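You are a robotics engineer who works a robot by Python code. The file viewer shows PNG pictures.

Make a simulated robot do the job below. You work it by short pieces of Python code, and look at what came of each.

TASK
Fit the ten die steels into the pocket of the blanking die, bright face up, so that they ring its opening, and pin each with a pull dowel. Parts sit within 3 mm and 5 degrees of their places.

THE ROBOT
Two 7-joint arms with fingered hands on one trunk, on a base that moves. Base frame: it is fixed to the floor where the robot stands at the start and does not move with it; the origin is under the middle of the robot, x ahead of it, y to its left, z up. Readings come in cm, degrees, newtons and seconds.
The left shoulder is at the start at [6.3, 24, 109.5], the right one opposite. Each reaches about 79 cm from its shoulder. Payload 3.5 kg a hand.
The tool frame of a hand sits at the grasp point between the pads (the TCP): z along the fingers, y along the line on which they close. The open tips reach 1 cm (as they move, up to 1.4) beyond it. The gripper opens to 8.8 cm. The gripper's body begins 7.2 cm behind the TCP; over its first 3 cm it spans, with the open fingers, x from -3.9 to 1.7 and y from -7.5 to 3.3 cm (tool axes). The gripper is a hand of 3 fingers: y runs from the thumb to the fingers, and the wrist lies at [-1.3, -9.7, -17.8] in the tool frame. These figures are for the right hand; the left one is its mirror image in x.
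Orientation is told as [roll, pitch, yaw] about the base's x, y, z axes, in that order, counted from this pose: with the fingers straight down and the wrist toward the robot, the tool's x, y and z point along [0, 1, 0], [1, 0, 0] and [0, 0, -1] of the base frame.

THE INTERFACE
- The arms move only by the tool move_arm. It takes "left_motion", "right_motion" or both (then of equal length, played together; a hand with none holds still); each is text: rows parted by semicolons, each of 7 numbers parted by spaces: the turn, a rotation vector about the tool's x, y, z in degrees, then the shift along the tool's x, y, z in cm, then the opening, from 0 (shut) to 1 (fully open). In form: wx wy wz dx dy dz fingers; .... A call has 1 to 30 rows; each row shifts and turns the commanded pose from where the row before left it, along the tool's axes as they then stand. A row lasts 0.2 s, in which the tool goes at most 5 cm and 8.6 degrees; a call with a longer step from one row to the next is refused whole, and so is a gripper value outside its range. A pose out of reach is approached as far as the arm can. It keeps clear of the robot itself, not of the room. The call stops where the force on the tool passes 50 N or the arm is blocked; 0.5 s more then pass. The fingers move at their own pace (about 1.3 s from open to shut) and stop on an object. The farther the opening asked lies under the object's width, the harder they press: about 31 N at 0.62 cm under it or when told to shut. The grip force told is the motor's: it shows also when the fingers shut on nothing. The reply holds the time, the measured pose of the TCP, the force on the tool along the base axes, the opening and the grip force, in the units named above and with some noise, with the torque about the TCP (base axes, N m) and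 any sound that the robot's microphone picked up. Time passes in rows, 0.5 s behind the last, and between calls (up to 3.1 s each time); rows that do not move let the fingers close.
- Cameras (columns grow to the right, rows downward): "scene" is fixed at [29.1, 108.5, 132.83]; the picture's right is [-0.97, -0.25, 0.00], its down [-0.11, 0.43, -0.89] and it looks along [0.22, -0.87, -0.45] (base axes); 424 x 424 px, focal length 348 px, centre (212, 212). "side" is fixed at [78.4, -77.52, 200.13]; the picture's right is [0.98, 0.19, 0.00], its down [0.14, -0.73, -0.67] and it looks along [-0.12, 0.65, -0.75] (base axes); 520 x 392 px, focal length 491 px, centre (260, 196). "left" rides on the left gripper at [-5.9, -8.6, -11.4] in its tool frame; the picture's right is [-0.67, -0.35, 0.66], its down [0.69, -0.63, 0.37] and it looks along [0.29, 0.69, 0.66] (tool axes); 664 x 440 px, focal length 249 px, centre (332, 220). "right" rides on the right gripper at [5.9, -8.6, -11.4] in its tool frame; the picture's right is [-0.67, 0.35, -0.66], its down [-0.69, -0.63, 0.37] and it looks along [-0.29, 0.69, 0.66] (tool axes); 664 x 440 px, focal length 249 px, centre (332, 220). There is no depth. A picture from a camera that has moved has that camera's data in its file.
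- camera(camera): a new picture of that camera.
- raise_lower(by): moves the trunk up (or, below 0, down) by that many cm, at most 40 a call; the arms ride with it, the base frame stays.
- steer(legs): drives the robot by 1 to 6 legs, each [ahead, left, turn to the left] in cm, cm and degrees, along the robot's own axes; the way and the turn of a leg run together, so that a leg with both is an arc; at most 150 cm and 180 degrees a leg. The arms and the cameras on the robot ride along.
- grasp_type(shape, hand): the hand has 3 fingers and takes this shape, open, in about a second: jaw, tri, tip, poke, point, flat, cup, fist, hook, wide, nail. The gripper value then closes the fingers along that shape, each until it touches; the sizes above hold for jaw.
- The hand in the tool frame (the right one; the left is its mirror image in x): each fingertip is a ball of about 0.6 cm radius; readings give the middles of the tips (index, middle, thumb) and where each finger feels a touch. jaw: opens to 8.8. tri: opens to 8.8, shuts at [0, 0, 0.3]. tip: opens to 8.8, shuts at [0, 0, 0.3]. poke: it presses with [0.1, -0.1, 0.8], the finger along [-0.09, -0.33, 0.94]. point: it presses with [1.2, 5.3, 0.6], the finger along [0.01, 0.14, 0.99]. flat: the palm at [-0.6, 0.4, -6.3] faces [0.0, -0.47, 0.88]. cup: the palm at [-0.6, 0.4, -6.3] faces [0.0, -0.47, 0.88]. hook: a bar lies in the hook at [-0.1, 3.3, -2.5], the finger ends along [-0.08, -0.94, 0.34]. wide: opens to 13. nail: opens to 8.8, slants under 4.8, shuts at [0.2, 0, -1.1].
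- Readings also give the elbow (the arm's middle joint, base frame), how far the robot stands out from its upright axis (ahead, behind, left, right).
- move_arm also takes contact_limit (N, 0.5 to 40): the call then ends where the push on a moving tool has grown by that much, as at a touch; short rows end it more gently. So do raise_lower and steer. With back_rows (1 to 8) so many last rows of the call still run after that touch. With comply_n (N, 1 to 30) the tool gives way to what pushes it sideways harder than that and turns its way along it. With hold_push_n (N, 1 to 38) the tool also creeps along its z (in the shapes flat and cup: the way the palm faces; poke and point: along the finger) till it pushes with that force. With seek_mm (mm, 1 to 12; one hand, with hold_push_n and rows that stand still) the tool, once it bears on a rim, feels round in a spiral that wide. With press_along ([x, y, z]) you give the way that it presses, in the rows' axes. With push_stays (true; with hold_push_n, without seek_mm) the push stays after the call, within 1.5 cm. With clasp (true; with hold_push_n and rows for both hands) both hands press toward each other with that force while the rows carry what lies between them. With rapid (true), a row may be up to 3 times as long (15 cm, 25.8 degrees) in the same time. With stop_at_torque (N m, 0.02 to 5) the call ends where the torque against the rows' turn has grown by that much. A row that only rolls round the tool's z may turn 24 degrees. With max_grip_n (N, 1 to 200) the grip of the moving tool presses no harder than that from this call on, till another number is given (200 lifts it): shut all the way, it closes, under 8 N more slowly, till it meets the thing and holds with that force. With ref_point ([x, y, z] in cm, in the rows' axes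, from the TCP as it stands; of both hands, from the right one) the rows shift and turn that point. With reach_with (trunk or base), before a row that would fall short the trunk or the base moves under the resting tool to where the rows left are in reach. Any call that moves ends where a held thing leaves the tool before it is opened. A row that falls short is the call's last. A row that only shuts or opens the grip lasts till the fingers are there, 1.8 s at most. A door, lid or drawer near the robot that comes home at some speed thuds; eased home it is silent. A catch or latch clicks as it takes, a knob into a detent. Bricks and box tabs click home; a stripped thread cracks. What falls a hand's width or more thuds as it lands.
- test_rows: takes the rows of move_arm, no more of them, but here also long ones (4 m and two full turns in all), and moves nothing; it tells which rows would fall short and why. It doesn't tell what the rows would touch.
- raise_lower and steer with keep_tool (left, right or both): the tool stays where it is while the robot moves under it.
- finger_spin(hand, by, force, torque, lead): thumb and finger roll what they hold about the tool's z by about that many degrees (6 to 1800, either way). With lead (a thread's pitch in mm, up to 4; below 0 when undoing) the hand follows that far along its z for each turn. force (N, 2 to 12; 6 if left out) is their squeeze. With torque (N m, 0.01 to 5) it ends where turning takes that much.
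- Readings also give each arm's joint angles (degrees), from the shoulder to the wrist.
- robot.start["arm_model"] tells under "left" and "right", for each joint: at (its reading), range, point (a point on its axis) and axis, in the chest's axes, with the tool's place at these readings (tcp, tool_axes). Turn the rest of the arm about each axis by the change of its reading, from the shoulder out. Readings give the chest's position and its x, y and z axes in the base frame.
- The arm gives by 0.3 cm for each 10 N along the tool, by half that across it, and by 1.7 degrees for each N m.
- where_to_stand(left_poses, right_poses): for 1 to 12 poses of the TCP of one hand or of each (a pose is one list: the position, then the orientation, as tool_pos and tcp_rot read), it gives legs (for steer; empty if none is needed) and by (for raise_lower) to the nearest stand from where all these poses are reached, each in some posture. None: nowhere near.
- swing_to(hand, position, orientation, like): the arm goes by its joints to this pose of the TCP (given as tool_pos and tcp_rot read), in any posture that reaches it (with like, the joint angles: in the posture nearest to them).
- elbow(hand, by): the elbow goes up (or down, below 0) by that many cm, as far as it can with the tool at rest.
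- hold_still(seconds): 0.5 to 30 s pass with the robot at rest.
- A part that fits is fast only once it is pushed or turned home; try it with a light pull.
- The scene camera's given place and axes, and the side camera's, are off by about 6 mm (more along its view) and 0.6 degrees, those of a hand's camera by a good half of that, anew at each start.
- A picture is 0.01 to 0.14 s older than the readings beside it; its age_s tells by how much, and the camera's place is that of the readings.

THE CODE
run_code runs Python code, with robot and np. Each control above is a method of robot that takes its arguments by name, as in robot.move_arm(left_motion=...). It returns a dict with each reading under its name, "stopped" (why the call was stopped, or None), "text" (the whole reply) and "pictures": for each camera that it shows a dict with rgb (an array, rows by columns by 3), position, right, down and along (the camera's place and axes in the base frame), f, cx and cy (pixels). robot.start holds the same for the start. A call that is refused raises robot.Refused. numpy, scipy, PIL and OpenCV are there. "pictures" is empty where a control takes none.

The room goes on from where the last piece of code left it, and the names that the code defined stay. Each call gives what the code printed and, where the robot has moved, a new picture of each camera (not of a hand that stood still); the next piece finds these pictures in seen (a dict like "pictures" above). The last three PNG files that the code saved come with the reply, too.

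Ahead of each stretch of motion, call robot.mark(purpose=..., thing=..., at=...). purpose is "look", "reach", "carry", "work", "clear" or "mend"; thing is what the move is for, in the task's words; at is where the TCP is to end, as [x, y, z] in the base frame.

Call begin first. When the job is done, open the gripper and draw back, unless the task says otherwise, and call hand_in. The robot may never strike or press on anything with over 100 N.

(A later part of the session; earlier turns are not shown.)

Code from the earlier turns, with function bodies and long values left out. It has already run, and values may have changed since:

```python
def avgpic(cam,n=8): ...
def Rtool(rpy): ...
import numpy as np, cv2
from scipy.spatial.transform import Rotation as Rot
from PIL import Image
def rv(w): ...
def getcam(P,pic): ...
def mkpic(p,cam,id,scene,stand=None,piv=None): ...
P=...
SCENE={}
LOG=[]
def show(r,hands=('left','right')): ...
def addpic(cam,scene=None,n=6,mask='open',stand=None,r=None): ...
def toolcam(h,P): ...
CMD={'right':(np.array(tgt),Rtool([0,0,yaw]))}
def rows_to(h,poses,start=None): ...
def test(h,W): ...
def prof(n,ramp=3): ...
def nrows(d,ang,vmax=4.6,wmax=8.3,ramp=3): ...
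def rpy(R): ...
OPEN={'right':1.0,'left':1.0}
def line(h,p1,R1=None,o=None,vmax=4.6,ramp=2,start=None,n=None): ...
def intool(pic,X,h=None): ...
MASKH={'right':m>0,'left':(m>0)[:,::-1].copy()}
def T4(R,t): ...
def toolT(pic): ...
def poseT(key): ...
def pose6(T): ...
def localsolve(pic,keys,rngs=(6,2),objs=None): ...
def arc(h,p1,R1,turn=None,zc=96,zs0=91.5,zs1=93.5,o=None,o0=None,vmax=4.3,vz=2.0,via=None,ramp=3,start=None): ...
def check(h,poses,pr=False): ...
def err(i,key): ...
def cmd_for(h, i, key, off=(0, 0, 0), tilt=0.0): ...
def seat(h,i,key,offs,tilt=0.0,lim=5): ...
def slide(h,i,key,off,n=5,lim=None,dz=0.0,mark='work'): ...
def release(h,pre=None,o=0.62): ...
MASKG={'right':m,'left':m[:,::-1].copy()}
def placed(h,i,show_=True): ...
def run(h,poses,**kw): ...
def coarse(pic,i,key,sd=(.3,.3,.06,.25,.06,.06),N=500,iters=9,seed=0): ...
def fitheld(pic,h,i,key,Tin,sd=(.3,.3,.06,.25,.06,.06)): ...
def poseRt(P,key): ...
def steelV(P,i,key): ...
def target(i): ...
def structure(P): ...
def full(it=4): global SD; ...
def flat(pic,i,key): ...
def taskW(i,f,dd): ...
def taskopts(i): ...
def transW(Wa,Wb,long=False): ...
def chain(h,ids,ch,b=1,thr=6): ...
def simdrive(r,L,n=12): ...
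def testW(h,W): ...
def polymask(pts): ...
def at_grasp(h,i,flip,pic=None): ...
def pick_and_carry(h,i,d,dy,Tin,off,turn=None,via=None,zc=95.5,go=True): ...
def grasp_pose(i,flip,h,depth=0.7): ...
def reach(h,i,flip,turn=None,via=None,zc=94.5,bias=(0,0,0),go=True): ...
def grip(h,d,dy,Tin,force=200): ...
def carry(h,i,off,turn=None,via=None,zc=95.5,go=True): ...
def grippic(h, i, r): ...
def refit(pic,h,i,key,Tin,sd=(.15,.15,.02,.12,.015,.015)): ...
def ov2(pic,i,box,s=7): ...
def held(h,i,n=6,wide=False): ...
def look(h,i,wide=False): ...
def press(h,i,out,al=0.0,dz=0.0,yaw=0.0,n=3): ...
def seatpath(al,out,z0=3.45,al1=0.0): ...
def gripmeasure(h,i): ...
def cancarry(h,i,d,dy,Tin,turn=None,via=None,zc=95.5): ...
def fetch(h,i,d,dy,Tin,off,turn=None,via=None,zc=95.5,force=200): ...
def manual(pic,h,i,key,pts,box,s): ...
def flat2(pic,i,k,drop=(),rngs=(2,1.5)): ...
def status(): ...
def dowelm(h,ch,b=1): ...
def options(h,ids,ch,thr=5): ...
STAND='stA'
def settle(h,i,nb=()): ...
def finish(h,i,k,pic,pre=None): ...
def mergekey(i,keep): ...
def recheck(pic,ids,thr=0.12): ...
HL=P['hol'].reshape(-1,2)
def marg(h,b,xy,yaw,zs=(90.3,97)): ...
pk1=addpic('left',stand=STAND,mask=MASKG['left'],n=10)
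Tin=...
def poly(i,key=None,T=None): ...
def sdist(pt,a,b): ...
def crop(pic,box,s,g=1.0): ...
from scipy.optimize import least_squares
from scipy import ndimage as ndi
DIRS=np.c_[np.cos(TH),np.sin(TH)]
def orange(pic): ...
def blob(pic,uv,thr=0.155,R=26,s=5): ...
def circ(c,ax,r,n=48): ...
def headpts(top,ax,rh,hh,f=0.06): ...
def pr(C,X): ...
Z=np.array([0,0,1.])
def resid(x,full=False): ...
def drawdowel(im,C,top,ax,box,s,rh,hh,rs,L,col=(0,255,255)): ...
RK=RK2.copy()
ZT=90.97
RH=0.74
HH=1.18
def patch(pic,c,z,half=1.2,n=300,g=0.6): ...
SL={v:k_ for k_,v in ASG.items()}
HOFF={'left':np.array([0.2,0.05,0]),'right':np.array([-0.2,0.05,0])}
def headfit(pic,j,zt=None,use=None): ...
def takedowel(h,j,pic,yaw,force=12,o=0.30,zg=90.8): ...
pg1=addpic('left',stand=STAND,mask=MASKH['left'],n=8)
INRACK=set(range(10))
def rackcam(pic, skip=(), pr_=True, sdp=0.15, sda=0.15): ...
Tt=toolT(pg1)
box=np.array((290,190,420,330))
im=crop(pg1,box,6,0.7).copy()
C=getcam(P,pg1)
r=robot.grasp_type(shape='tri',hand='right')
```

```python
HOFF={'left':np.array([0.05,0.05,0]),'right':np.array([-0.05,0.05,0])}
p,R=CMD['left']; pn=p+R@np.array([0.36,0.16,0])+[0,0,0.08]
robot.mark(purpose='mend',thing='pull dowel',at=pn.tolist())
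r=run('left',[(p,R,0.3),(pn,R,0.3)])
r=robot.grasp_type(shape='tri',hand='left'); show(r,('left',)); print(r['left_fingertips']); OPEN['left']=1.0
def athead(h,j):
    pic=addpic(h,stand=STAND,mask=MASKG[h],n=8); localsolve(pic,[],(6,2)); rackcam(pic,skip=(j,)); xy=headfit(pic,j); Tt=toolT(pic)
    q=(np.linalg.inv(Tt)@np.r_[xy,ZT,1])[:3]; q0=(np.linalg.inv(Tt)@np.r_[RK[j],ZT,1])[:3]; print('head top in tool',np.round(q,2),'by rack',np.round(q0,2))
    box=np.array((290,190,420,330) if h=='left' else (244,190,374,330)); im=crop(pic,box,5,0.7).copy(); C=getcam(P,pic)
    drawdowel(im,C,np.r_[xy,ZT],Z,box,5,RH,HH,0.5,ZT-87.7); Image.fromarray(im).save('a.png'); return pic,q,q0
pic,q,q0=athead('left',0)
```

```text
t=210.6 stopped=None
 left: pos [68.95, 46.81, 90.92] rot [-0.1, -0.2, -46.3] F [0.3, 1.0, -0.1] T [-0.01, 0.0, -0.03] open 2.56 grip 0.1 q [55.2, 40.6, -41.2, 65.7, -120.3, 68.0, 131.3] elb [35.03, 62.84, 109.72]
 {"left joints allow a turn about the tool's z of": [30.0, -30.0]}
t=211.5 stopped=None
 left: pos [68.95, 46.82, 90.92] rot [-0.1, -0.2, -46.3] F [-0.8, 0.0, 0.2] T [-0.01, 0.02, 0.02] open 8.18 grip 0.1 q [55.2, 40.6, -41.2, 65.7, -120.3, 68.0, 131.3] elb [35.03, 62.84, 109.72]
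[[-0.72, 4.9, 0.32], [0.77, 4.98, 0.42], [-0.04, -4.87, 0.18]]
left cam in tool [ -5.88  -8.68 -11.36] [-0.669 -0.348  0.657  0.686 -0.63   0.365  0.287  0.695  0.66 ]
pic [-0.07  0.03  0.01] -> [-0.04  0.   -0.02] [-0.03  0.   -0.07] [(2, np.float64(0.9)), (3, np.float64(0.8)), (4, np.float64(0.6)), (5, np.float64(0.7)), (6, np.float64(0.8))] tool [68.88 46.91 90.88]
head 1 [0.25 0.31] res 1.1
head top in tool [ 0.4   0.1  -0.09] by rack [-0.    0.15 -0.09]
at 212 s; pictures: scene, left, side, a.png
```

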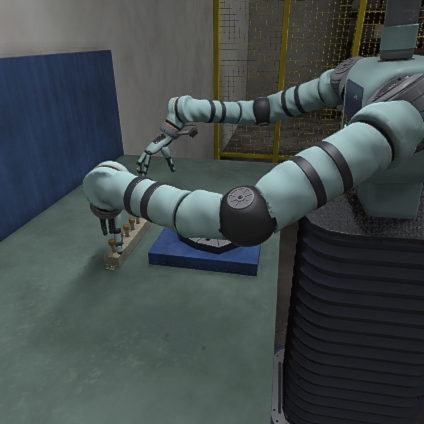

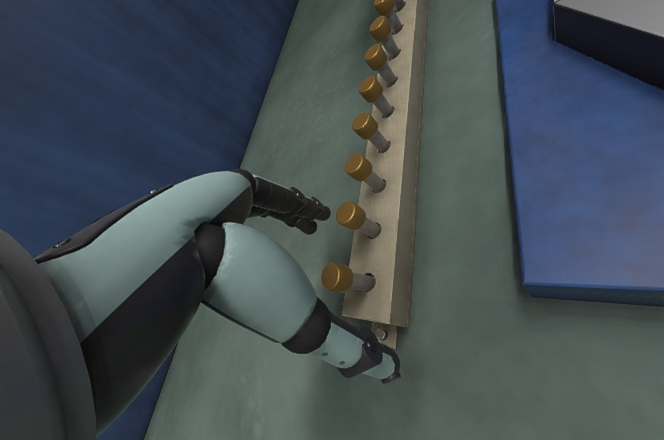

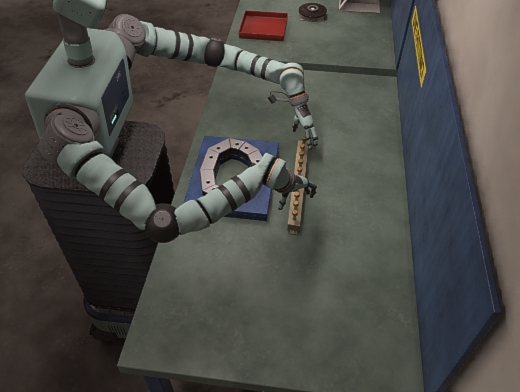

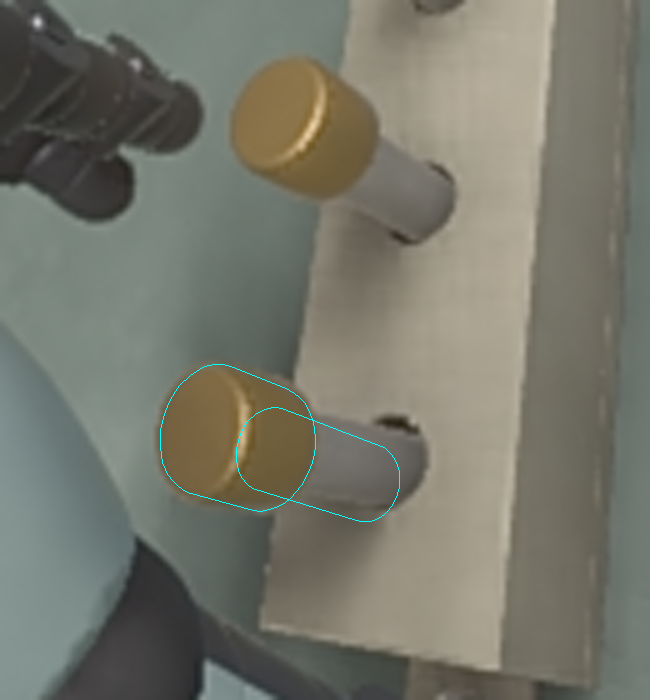

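```python
RS=0.5
def samp(im,uv): return np.stack([ndi.map_coordinates(im[...,c],[uv[...,1]-.5,uv[...,0]-.5],order=1,mode='nearest') for c in range(3)],-1)
def sidelines(C,top,ax,s0,s1,rs=None,n=10):
    rs=rs or RS; out=[]
    for sg in (1,-1):
        X=[]
        for s in np.linspace(s0,s1,n):
            c=top-ax*s; v=C['c']-c; v-=ax*(v@ax); D=np.linalg.norm(v); v/=D; w=np.cross(ax,v)
            X.append(c+rs*(v*rs/D+sg*w*np.sqrt(1-(rs/D)**2)))
        out.append(pr(C,np.array(X)))
    return out
def edgeoff(pic,uv,nrm,rng=3):
    t=np.arange(-rng,rng+.01,.25); pf=samp(pic['img'],uv[:,None]+nrm[:,None]*t[None,:,None])
    g=np.linalg.norm(np.gradient(ndi.gaussian_filter1d(np.sqrt(pf),2,axis=1),axis=1),axis=-1); j=(g*np.exp(-(t/rng/1.3)**2)).argmax(1); return t[j],g[np.arange(len(j)),j]*4
C=getcam(P,pic)
# check on the upright neighbour: shank radius
for j in (1,2):
    ls=sidelines(C,np.r_[RK[j],ZT],Z,2.1,2.9,n=5)
    for l_,m_ in zip(ls,ls[::-1]):
        nr=l_-m_; dv=l_[-1]-l_[0]; dv/=np.linalg.norm(dv); nr-=dv*(nr@dv)[:,None]; w_=np.linalg.norm(nr,axis=1); nr/=w_[:,None]; print(j+1,np.round(w_.mean(),1),np.round(edgeoff(pic,l_,nr),2))
b_=blob(pic,pr(C,np.r_[RK[0]+.3,90.4])[0])
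def mk(x): 
    ax=np.r_[x[2:4],1]; ax/=np.linalg.norm(ax); return np.r_[x[:2],x[4]],ax
x=np.r_[RK[0]+[.3,.36],.06,.07,ZT]
for it in range(3):
    top,ax=mk(x); ls=sidelines(C,top,ax,1.9,3.0,n=6); ed=[]
    for l_,m_ in zip(ls,ls[::-1]):
        nr=l_-m_; dv=l_[-1]-l_[0]; dv/=np.linalg.norm(dv); nr-=dv*(nr@dv)[:,None]; nr/=np.linalg.norm(nr,axis=1)[:,None]; t_,g_=edgeoff(pic,l_,nr); ed.append((l_+nr*t_[:,None],nr))
    def f_(x):
        top,ax=mk(x); ls=sidelines(C,top,ax,1.9,3.0,n=6); hp=top-ax*(top[2]-87.7)/ax[2]
        return np.r_[((pr(C,headpts(top,ax,.72,1.14))@DIRS.T).max(0)-b_)/.6,np.concatenate([((l_-e[0])*e[1]).sum(1) for l_,e in zip(ls,ed)])/.7,(x[4]-ZT-.03)/.05,(hp[:2]-RK[0]-[.06,.07])/.06]
    x=least_squares(f_,x,loss='soft_l1').x
top,ax=mk(x); print(np.round(top-np.r_[RK[0],ZT],2),np.round(np.degrees(ax[:2]),1),np.round(f_(x),1))
box=np.array((300,240,400,320)); im=crop(pic,box,9,0.7).copy(); drawdowel(im,C,top,ax,box,9,RH,HH,0.5,ZT-87.7); Image.fromarray(im).save('a.png')
```

```text
2 14.7 [[-0.25 -0.5   0.   -0.25  1.  ]
 [ 1.43  1.25  1.24  1.15  1.37]]
2 14.7 [[-1.    0.    0.    0.    0.  ]
 [ 0.31  0.82  1.14  1.01  0.98]]
3 14.0 [[-0.5  -0.5  -0.5  -0.5  -0.5 ]
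 [ 1.49  1.83  1.9   1.73  1.81]]
3 14.0 [[ 0.    0.   -0.25 -0.5  -0.75]
 [ 1.73  1.87  1.53  0.9   0.56]]
[0.22 0.37 0.06] [2.6 4.8] [-0.4 -0.8 -0.6 -0.4  0.2  1.1  1.1 -0.5 -0.5 -0.3 -0.2 -0.4 -0.1 -0.2 -0.4 -0.2 -0.3 -0.1 -0.1 -0.8  0.7  0.2 -0.4 -0.5  0.7  0.4  0.7  0.   0.4 -2.1  1.4 -0.  -0.7 -0.  -0.  -0.4  0.7  0.2  0.3]
at 212 s; pictures: a.png
```

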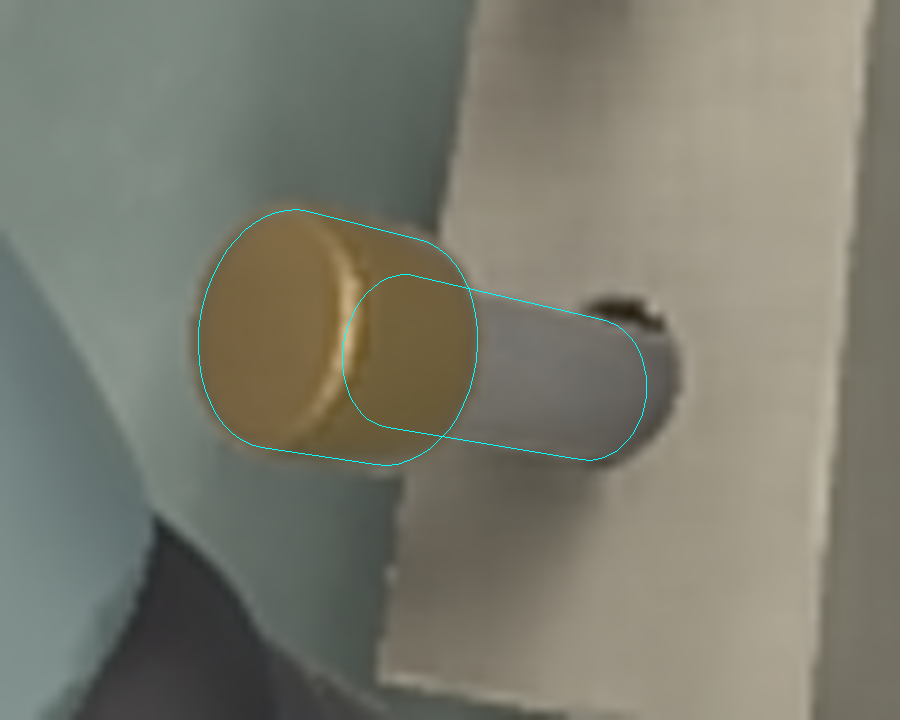

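```python
p,R=CMD['left']; Tt=toolT(pic)
Rg=rv(np.cross(Z,ax))@R; pg=top-ax*0.17-Rg@HOFF['left']; pc=p+pg-Tt[:3,3]; print(np.round((pg-Tt[:3,3])@R,2),np.round(rpy(Rg),1))
robot.mark(purpose='reach',thing='pull dowel',at=pg.tolist())
r=run('left',line('left',pc,Rg,0.3,n=3)+[(pc,Rg,0.0)],max_grip_n=12); print(r['left_fingertips'])
pg1=addpic('left',stand=STAND,mask=MASKH['left'],n=8); localsolve(pg1,[],(6,2)); rackcam(pg1,skip=(0,))
box=np.array((290,220,420,330)); im=crop(pg1,box,7,0.7).copy(); drawdowel(im,getcam(P,pg1),top,ax,box,7,RH,HH,0.5,ZT-87.7); Image.fromarray(im).save('a.png')
print(np.round(np.linalg.inv(toolT(pg1))@np.r_[top,1],2))
```

```text
[ 0.35 -0.01  0.01] [ -5.2  -1.7 -45.9]
t=214.2 stopped=None
 left: pos [69.18, 46.9, 90.66] rot [-5.3, -1.4, -45.8] F [-0.6, -0.2, 0.3] T [0.02, -0.05, 0.0] open 0.7 grip 8.6 q [56.2, 38.8, -39.6, 59.3, -115.1, 70.2, 126.1] elb [35.68, 61.99, 109.96]
 {'left_touch': [[-0.44, 0.44, 0.39], [0.61, 0.65, 0.29], [0.12, -0.77, 0.3]], "left joints allow a turn about the tool's z of": [20.0, -30.0]}
[[-0.66, 0.69, 0.36], [0.78, 1.14, 0.25], [0.09, -1.21, 0.26]]
left cam in tool [ -5.95  -8.63 -11.31] [-0.669 -0.35   0.655  0.686 -0.63   0.364  0.286  0.693  0.662]
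pic [0.04 0.15 0.1 ] -> [0.11 0.11 0.12] [-0.07  0.   -0.04] [(2, np.float64(0.9)), (3, np.float64(0.8)), (4, np.float64(0.7)), (5, np.float64(0.9)), (6, np.float64(0.9))] tool [69.2  47.   90.69]
[ 0.08 -0.11 -0.36  1.  ]
at 214 s; pictures: scene, left, side, a.png
```

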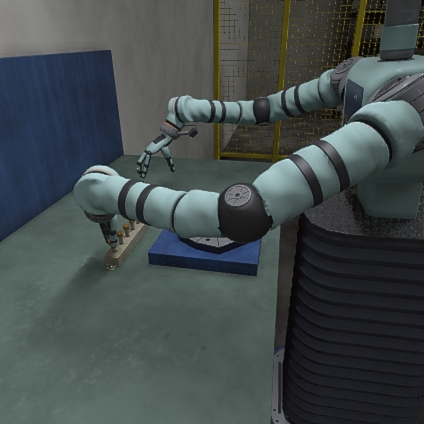

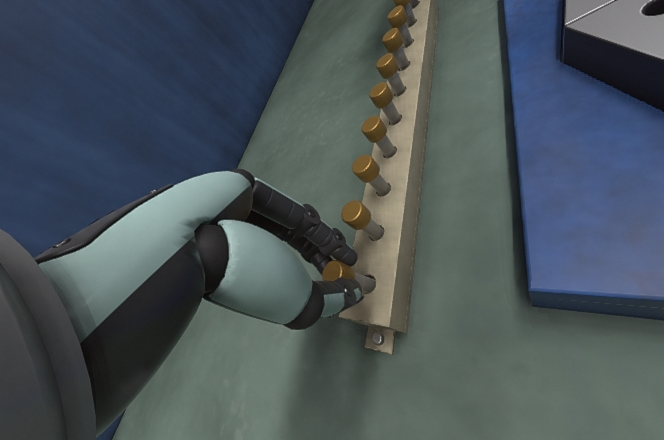

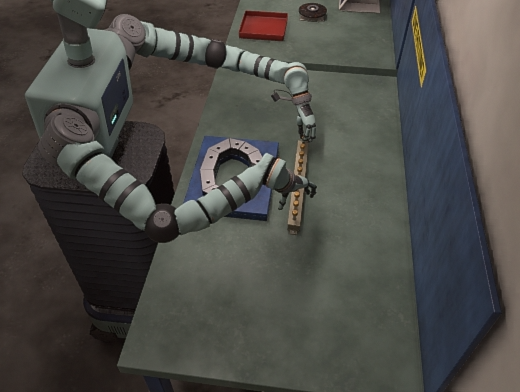

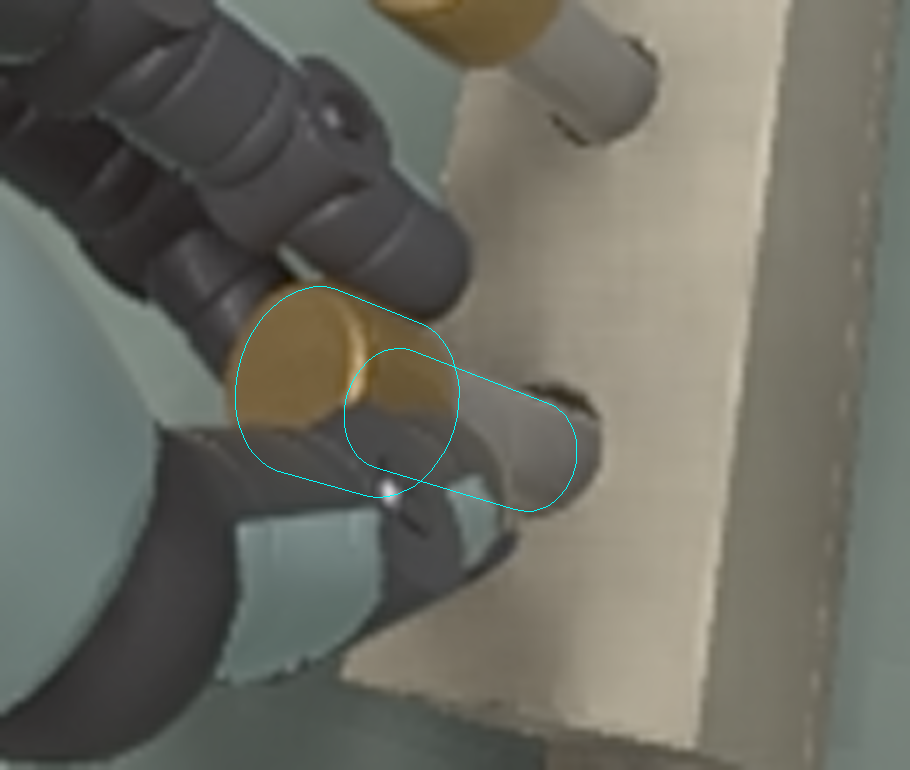

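```python
INRACK.discard(0)
p,R=CMD['left']; R0_=Rtool([0,0,-48])
path=[(p+ax*s,R,0.0) for s in (0.5,1.5,2.7)]+[(p+ax*3.0+[0,0,1.0],R@rv(Rot.from_matrix(R.T@R0_).as_rotvec()*.4),0.0),(p+ax*3.0+[0,0,2.0],R@rv(Rot.from_matrix(R.T@R0_).as_rotvec()*.8),0.0),(p+ax*3.0+[0,0,2.5],R0_,0.0)]
robot.mark(purpose='carry',thing='pull dowel',at=np.r_[HL[0],91.2].tolist())
r=run('left',path); print(r['left_fingertips'])
pg2=addpic('left',stand=STAND,mask=MASKH['left'],n=10); localsolve(pg2,[],(6,2)); rackcam(pg2)
ps=avgpic('scene',24); psc=mkpic(ps,'scene','scene_d',SCENE)
Tin=np.linalg.inv(toolT(pg1)); tp_t=(Tin@np.r_[top,1])[:3]; ax_t=Tin[:3,:3]@ax; Tt=toolT(pg2); top2=(Tt@np.r_[tp_t,1])[:3]; ax2=Tt[:3,:3]@ax_t; print(tp_t,ax_t,top2,ax2)
box=np.array((300,230,420,330)); im=crop(pg2,box,8,0.7).copy(); drawdowel(im,getcam(P,pg2),top2,ax2,box,8,RH,HH,0.5,5.7); Image.fromarray(np.hstack([im,crop(pg2,box,8,0.7)])).save('a.png')
box=np.array((85,195,145,275)); im=crop(psc,box,11,0.7).copy(); Cs_=getcam(P,psc); drawdowel(im,Cs_,top2,ax2,box,11,RH,HH,0.5,5.7); drawdowel(im,Cs_,np.r_[RK[1],ZT],Z,box,11,RH,HH,0.5,3.4); Image.fromarray(np.hstack([im,crop(psc,box,11,0.7)])).save('b.png')
```

```text
t=215.8 stopped=None
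 left: pos [69.42, 47.22, 96.31] rot [-0.3, 0.0, -48.0] F [0.5, 0.4, -0.5] T [0.0, -0.01, -0.01] open 0.68 grip 8.4 q [60.4, 43.7, -41.6, 66.9, -118.2, 74.1, 129.7] elb [35.75, 63.53, 112.58]
 {'left_touch': [[-0.43, 0.46, 0.38], [0.57, 0.69, 0.34], [0.15, -0.66, 0.32]], "left joints allow a turn about the tool's z of": [30.0, -30.0]}
[[-0.66, 0.68, 0.27], [0.85, 1.1, 0.39], [-0.02, -1.11, 0.22]]
left cam in tool [ -6.06  -8.64 -11.32] [-0.669 -0.348  0.657  0.686 -0.629  0.365  0.286  0.695  0.66 ]
Traceback (most recent call last):
  File "code115", line 6, in <module>
    pg2=addpic('left',stand=STAND,mask=MASKH['left'],n=10); localsolve(pg2,[],(6,2)); rackcam(pg2)
                                                            ~~~~~~~~~~^^^^^^^^^^^^^^
  File "code30", line 14, in localsolve
    measure(P,pic,rng,objs); sd=solve(P,PRI,[pic],['pic_'+pic['id']]+keys,iters=5)
    ~~~~~~~^^^^^^^^^^^^^^^^
  File "code113", line 2, in samp
    def samp(im,uv): return np.stack([ndi.map_coordinates(im[...,c],[uv[...,1]-.5,uv[...,0]-.5],order=1,mode='nearest') for c in range(3)],-1)
                                      ~~~~~~~~~~~~~~~~~~~^^^^^^^^^^^^^^^^^^^^^^^^^^^^^^^^^^^^^^^^^^^^^^^^^^^^^^^^^^^^^^
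RuntimeError: invalid shape for coordinate array
at 216 s; pictures: scene, left, side
```

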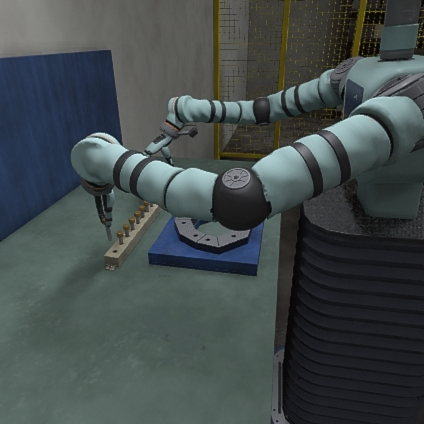

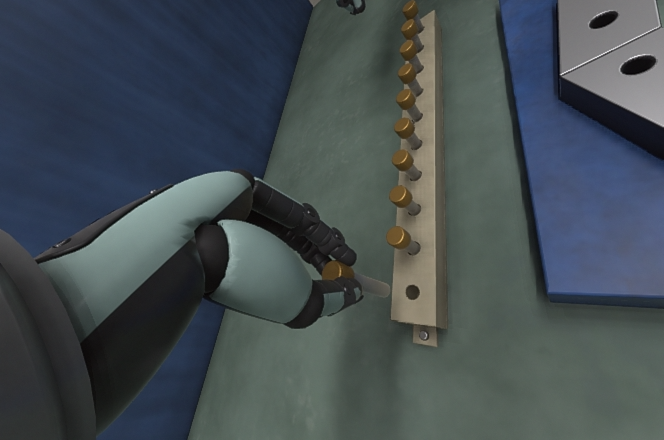

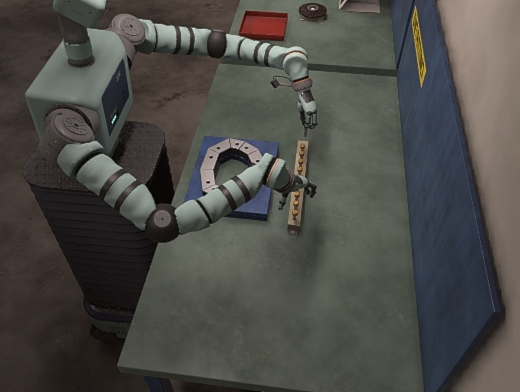

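```python
def samp(img,pts): return cv2.remap(img,(pts[...,0]-.5).astype(np.float32),(pts[...,1]-.5).astype(np.float32),cv2.INTER_CUBIC,borderMode=cv2.BORDER_REPLICATE)
localsolve(pg2,[],(6,2)); rackcam(pg2)
ps=avgpic('scene',24); psc=mkpic(ps,'scene','scene_d',SCENE)
Tin=np.linalg.inv(toolT(pg1)); tp_t=(Tin@np.r_[top,1])[:3]; ax_t=Tin[:3,:3]@ax; Tt=toolT(pg2); top2=(Tt@np.r_[tp_t,1])[:3]; ax2=Tt[:3,:3]@ax_t; print(tp_t,ax_t,top2,ax2)
box=np.array((310,245,410,325)); im=crop(pg2,box,9,0.7).copy(); drawdowel(im,getcam(P,pg2),top2,ax2,box,9,RH,HH,0.5,5.7); Image.fromarray(np.hstack([im,crop(pg2,box,9,0.7)])).save('a.png')
box=np.array((85,195,145,275)); im=crop(psc,box,11,0.7).copy(); Cs_=getcam(P,psc); drawdowel(im,Cs_,top2,ax2,box,11,RH,HH,0.5,5.7); drawdowel(im,Cs_,np.r_[RK[1],ZT],Z,box,11,RH,HH,0.5,3.4); Image.fromarray(np.hstack([im,crop(psc,box,11,0.7)])).save('b.png')
```

```text
pic [0.11 0.17 0.09] -> [0.15 0.15 0.08] [-0.04 -0.01 -0.04] [(2, np.float64(0.9)), (3, np.float64(0.7)), (4, np.float64(0.5)), (5, np.float64(0.5)), (6, np.float64(0.5)), (7, np.float64(0.6))] tool [69.43 47.29 96.33]
[ 0.08399049 -0.1134646  -0.35967077] [-0.00213811 -0.00487773 -0.99998582] [69.41534138 47.43300282 96.68631822] [-0.0027018   0.00662989  0.99997437]
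at 216 s; pictures: a.png, b.png
```

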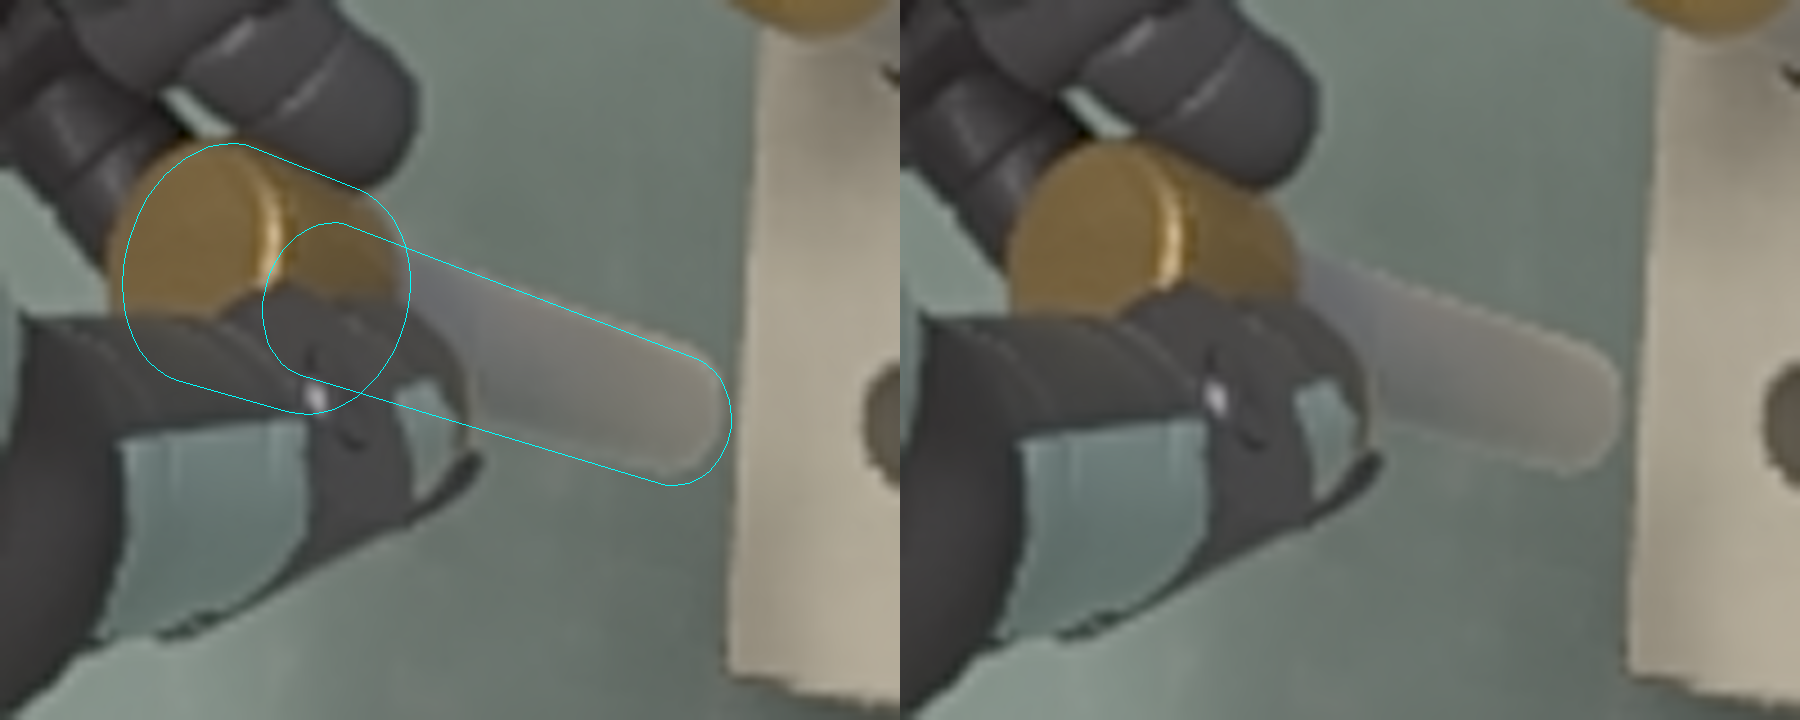

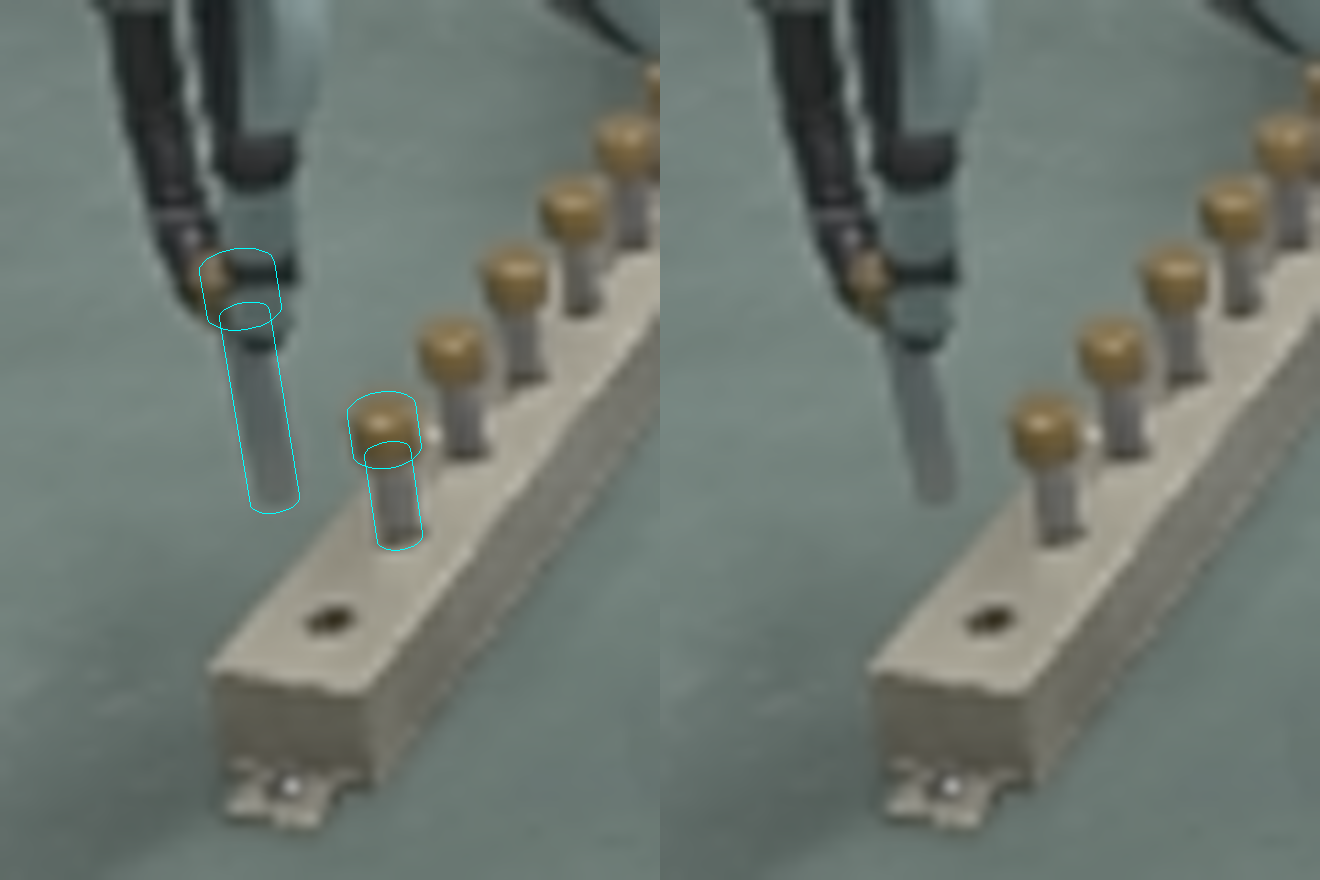

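```python
LD=5.62
def dmk(x):
    ax=np.r_[x[3:5],-1]; ax/=np.linalg.norm(ax); return x[:3].copy(),ax   # tool frame: head top, axis tip->head
def dpts(h,x,smax=None):
    C=toolcam(h,P); top,ax=dmk(x); ls=sidelines(C,top,ax,2.4,LD-.3,n=9,rs=.49); a=pr(C,top)[0]; b=pr(C,top-ax*LD)[0]; d=(b-a)/np.linalg.norm(b-a); n=np.array([-d[1],d[0]]); n*=np.sign(-n[1])
    U=[];N=[];K=[]
    for l_ in ls:
        sg=np.sign((l_[0]-a)@n); sel=slice(0,None) if sg>0 else slice(3,None)
        U+=list(l_[sel]); N+=[n*sg]*len(l_[sel]); K+=[0]*len(l_[sel])
    tp=pr(C,np.vstack([circ(top-ax*(LD-.06),ax,.49,180),circ(top-ax*LD,ax,.43,180)])); hp=pr(C,np.vstack([circ(top-ax*.06,ax,RH,180),circ(top,ax,RH-.06,180),circ(top-ax*(HH-.05),ax,RH,180)]))
    for t in np.radians(np.arange(-70,71,14)):
        v=d*np.cos(t)+n*np.sin(t); U.append(tp[(tp@v).argmax()]); N.append(v); K.append(1)
    for t in np.radians([5,20,35,50,65,105,120,135,150,165,180,195]):
        v=d*np.cos(t)+n*np.sin(t); U.append(hp[(hp@v).argmax()]); N.append(v); K.append(2)
    return np.array(U),np.array(N),np.array(K)
DIN={}
def inhand(pic,h,x0,rngs=(4,2.5,1.5),sd=(.15,.12,.06,.035,.035),save=True):
    x=x0.copy()
    for rng in rngs:
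        U,N,K=dpts(h,x); t,g=edgeoff(pic,U,N,rng); Q=U+N*t[:,None]; w=np.clip(g/0.6,0.15,1)
        f_=lambda x:np.r_[((dpts(h,x)[0]-Q)*N).sum(1)*w/.5,(x-x0)/sd]
        x=least_squares(f_,x,loss='soft_l1',diff_step=None,x_scale=[.1,.1,.1,.02,.02]).x
    top,ax=dmk(x); res=((dpts(h,x)[0]-Q)*N).sum(1); DIN[h]=x
    print('in hand top',np.round(top,2),'tip',np.round(top-ax*LD,2),'tilt',np.round(np.degrees(x[3:]),1),'rms',[round(float(np.sqrt(np.mean(res[K==k_]**2))),2) for k_ in range(3)])
    box=np.array((310,245,420,325) if h=='left' else (244,245,354,325)); im=crop(pic,box,8,0.7).copy(); drawdowel(im,toolcam(h,P),top,ax,box,8,RH,HH,.49,LD)
    for q_ in Q: cv2.circle(im,tuple(((q_-box[:2])*8).astype(int).tolist()),2,(255,0,0),-1)
    if save: Image.fromarray(im).save('a.png')
    return x,im
x,_=inhand(pg2,'left',np.array([.2,-.08,-.36,0,0]))
top,ax=dmk(x); Tt=toolT(pg2); top2=(Tt@np.r_[top,1])[:3]; ax2=Tt[:3,:3]@ax
box=np.array((85,195,145,275)); im=crop(psc,box,11,0.7).copy(); drawdowel(im,Cs_,top2,ax2,box,11,RH,HH,0.5,LD); drawdowel(im,Cs_,np.r_[RK[1],ZT],Z,box,11,RH,HH,0.5,3.4); Image.fromarray(im).save('b.png')
```

```text
code113:14: RuntimeWarning: invalid value encountered in sqrt
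  g=np.linalg.norm(np.gradient(ndi.gaussian_filter1d(np.sqrt(pf),2,axis=1),axis=1),axis=-1); j=(g*np.exp(-(t/rng/1.3)**2)).argmax(1); return t[j],g[np.arange(len(j)),j]*4
Traceback (most recent call last):
  File "code118", line 29, in <module>
    x,_=inhand(pg2,'left',np.array([.2,-.08,-.36,0,0]))
        ~~~~~~^^^^^^^^^^^^^^^^^^^^^^^^^^^^^^^^^^^^^^^^^
  File "code118", line 22, in inhand
    x=least_squares(f_,x,loss='soft_l1',diff_step=None,x_scale=[.1,.1,.1,.02,.02]).x
      ~~~~~~~~~~~~~^^^^^^^^^^^^^^^^^^^^^^^^^^^^^^^^^^^^^^^^^^^^^^^^^^^^^^^^^^^^^^^
ValueError: Residuals are not finite in the initial point.
at 216 s; pictures: none, as the robot has not moved
```

```python
def edgeoff(pic,uv,nrm,rng=3):
    t=np.arange(-rng-1,rng+1.01,.125); pf=np.clip(samp(pic['img'],uv[:,None]+nrm[:,None]*t[None,:,None]),0,None)
    g=np.linalg.norm(ndi.gaussian_filter1d(np.sqrt(pf+10),4,axis=1,order=1),axis=-1)*8; j=(g*np.exp(-(t/rng/1.3)**2)*(np.abs(t)<=rng)).argmax(1); return t[j],g[np.arange(len(j)),j]
x,_=inhand(pg2,'left',np.array([.2,-.08,-.36,0,0]))
top,ax=dmk(x); Tt=toolT(pg2); top2=(Tt@np.r_[top,1])[:3]; ax2=Tt[:3,:3]@ax
box=np.array((85,195,145,275)); im=crop(psc,box,11,0.7).copy(); drawdowel(im,Cs_,top2,ax2,box,11,RH,HH,0.5,LD); drawdowel(im,Cs_,np.r_[RK[1],ZT],Z,box,11,RH,HH,0.5,3.4); Image.fromarray(im).save('b.png')
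```

```text
in hand top [ 0.13  0.02 -0.38] tip [-0.04 -0.12  5.24] tilt [1.8 1.5] rms [0.32, 0.68, 0.42]
at 216 s; pictures: a.png, b.png
```

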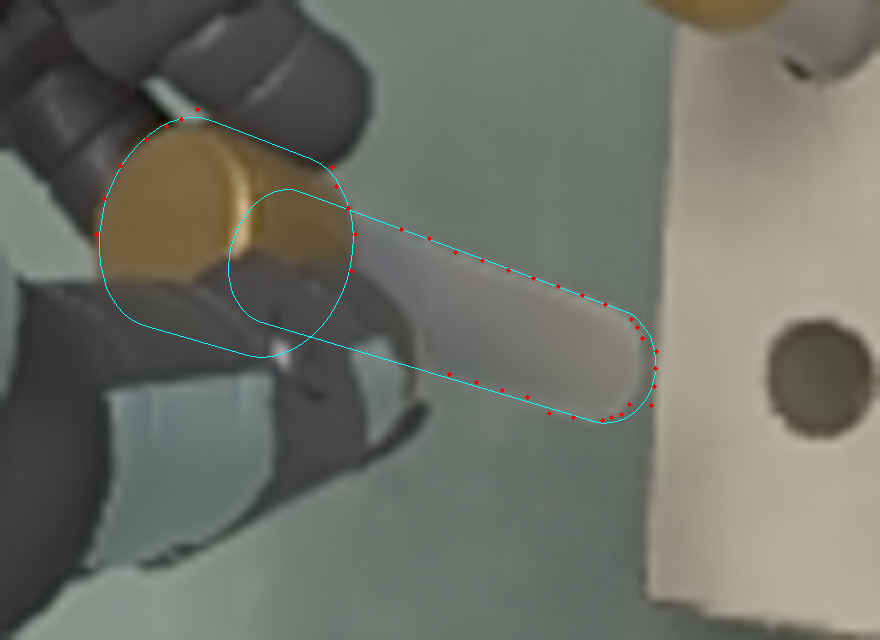

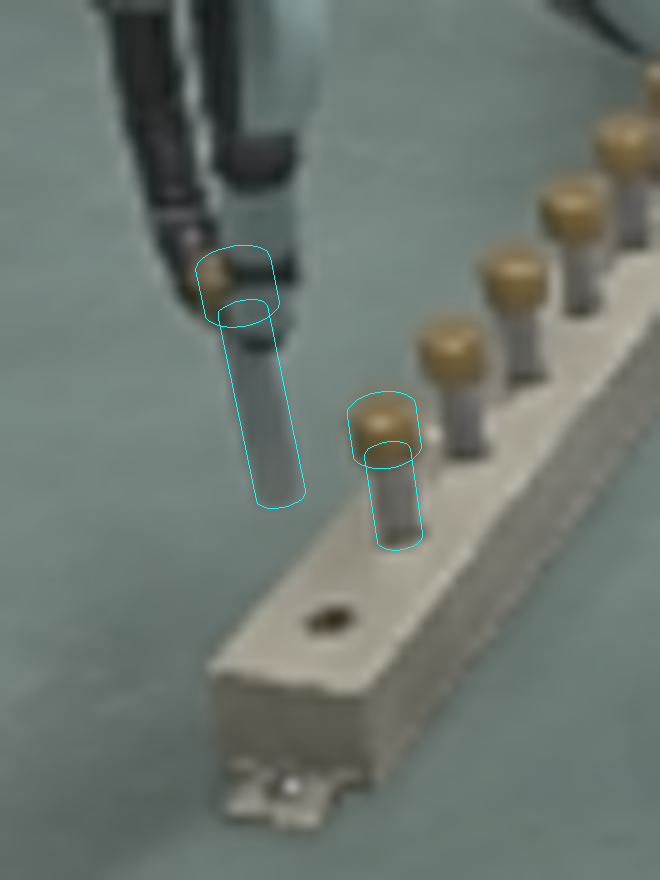

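```python
ZS=90.27
def holexy(j): return poseT(SCENE[SL[j]])[:2,3].copy()
def dpose(h,tip,yaw,k=1.0):
    top,ax=dmk(DIN[h]); R=Rtool([0,0,yaw]); R=rv(np.cross(R@ax,Z)*k)@R; return np.array(tip)-R@(top-ax*LD),R
def dlook(h,j,n=8,x0=None):
    pic=addpic(h,stand=STAND,mask=DMASK[h],n=n); localsolve(pic,[],(5,2)); recheck(pic,[SL[j]],thr=0.03)
    x,im=inhand(pic,h,DIN[h].copy() if x0 is None else x0,save=False); top,ax=dmk(x); Tt=toolT(pic); tip=(Tt@np.r_[top-ax*LD,1])[:3]; a=Tt[:3,:3]@ax
    box=np.array((310,245,420,325) if h=='left' else (244,245,354,325)); C=getcam(P,pic)
    cv2.polylines(im,[((pr(C,circ(np.r_[holexy(j),ZS],Z,.6))-box[:2])*8).astype(np.int32)],True,(0,255,0),1); Image.fromarray(im).save('a.png')
    print('tip-hole',np.round(tip-np.r_[holexy(j),ZS],2),'axis',np.round(np.degrees(a[:2]),1),'steel hole-floor hole',np.round(holexy(j)-HL[j-1],2),'pic',np.round(P['pic_'+pic['id']][:3],2),len(pic['M']),'cmd-vis',np.round(CMD[h][0]-Tt[:3,3],2))
    return pic,tip,a
DMASK={}
for h_ in('left','right'):
    m_=(MASKH[h_]>0).astype(np.uint8).copy(); C=toolcam(h_,P)
    X=np.vstack([circ(np.array([0,0,-.5]),Z,1.6),circ(np.array([0,0,5.6]),Z,.85)]); cv2.fillConvexPoly(m_,cv2.convexHull(pr(C,X).astype(np.int32)),1); DMASK[h_]=m_.astype(MASKH[h_].dtype)*MASKH[h_].max()
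print(MASKH['left'].dtype,MASKH['left'].max(),MASKH['left'][300,100],MASKH['left'][50,600])
pt,Rt=dpose('left',np.r_[holexy(1),ZS+0.55],-62,0.6); print(pt,rpy(Rt))
path=arc('left',pt,Rt,zc=97.2,zs0=90,zs1=90,o=0.0,o0=0.0,vz=0.8)
ok=check('left',path,pr=True)
```

```text
bool True True False
[47.70537833 40.38786497 96.0576983 ] [  1.05897613  -0.89688444 -62.00828879]
[68.5 46.9 96.7] [  0.   -0.  -48.6] 0.0
[65.9 46.1 97.2] [  0.2  -0.1 -50.3] 0.0
[62.3 45.  97.2] [  0.3  -0.3 -52.6] 0.0
[58.6 43.8 97.2] [  0.5  -0.4 -55. ] 0.0
[54.9 42.6 97.2] [  0.7  -0.6 -57.4] 0.0
[51.3 41.5 97.2] [  0.9  -0.7 -59.7] 0.0
[48.7 40.7 96.6] [  1.   -0.9 -61.4] 0.0
[47.7 40.4 96.1] [  1.1  -0.9 -62. ] 0.0
8 rows: every row is in reach
at 216 s; pictures: scene, side
```

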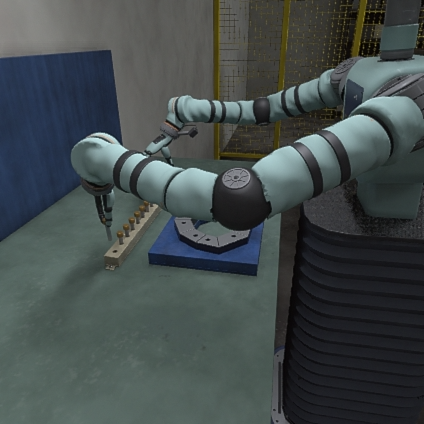

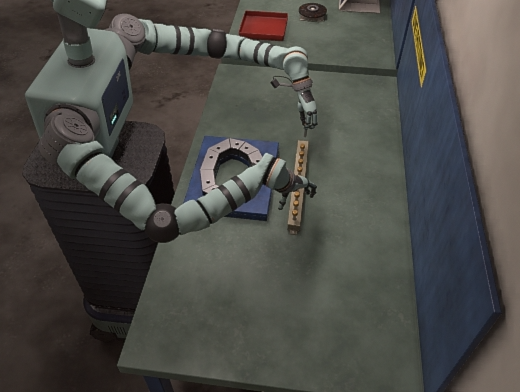

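```python
robot.mark(purpose='carry',thing='pull dowel',at=np.r_[holexy(1),91.1].tolist())
r=run('left',path); pic,tip,a=dlook('left',1)
```

```text
t=217.9 stopped=None
 left: pos [47.36, 40.45, 96.04] rot [1.1, -1.0, -61.9] F [-0.4, -0.4, -0.6] T [0.01, 0.04, -0.01] open 0.81 grip 11.8 q [37.2, 60.5, -37.9, 125.1, -127.9, 72.7, 153.1] elb [25.06, 72.11, 110.28]
 {'left_touch': [[-0.4, 0.46, 0.33], [0.57, 0.78, 0.34], [0.02, -0.7, 0.22]], "left joints allow a turn about the tool's z of": [280.0, -20.0]}
left cam in tool [ -5.82  -8.59 -11.37] [-0.67  -0.35   0.655  0.686 -0.629  0.366  0.284  0.695  0.661]
steel 2 now [-0.01  0.06] 0.6 moved 0.01 n 3
in hand top [ 0.2   0.07 -0.42] tip [-0.   -0.2   5.19] tilt [2.1 2.7] rms [0.47, 0.38, 0.37]
tip-hole [-0.25  0.17  0.62] axis [ 1.6 -1. ] steel hole-floor hole [-0.    0.06] pic [0.03 0.01 0.07] 43 cmd-vis [ 0.26 -0.1  -0.02]
at 218 s; pictures: scene, left, side, a.png
```

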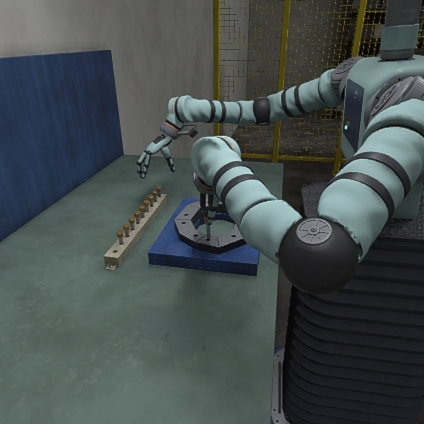

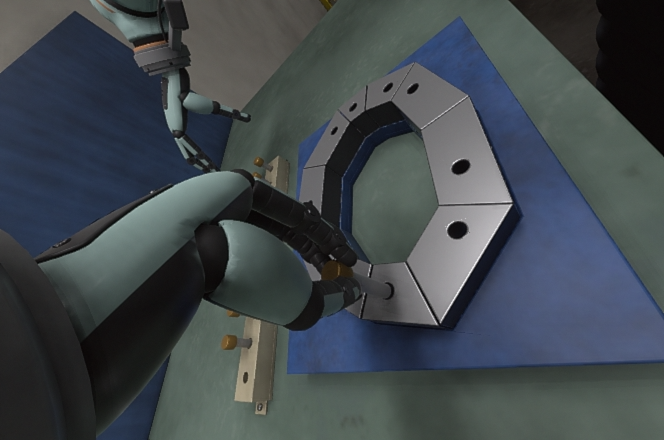

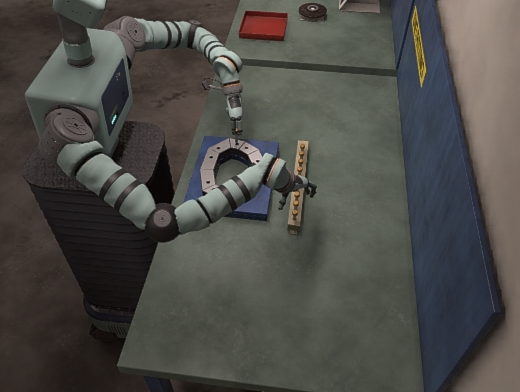

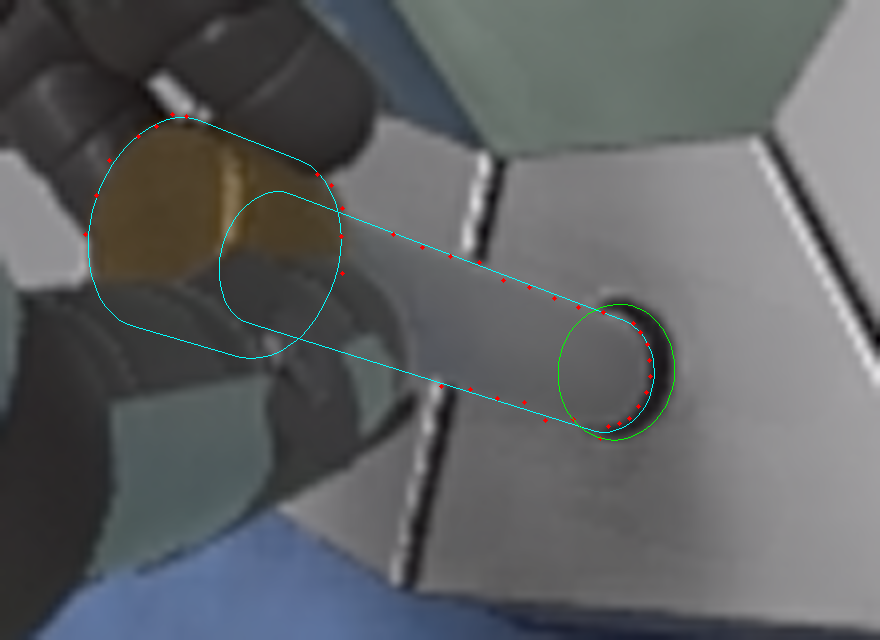

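```python
ps=avgpic('scene',32); psc=mkpic(ps,'scene','scene_d',SCENE); Cs_=getcam(P,psc)
top,ax=dmk(DIN['left']); Tt=toolT(pic); top2=(Tt@np.r_[top,1])[:3]; ax2=Tt[:3,:3]@ax
box=np.array((188,205,243,255)); s=16; im=crop(psc,box,s,0.6).copy(); drawdowel(im,Cs_,top2,ax2,box,s,RH,HH,0.5,LD)
for j in (1,2,10):
    cv2.polylines(im,[((pr(Cs_,circ(np.r_[holexy(j),ZS],Z,.6))-box[:2])*s).astype(np.int32)],True,(0,255,0),1)
    cv2.polylines(im,[((pr(Cs_,np.c_[poly(SL[j],SCENE[SL[j]]),np.full(4,ZS)])-box[:2])*s).astype(np.int32)],True,(255,0,0),1)
Image.fromarray(np.hstack([im,crop(psc,box,s,0.6)])).save('b.png')
```

```text
at 218 s; pictures: b.png
```

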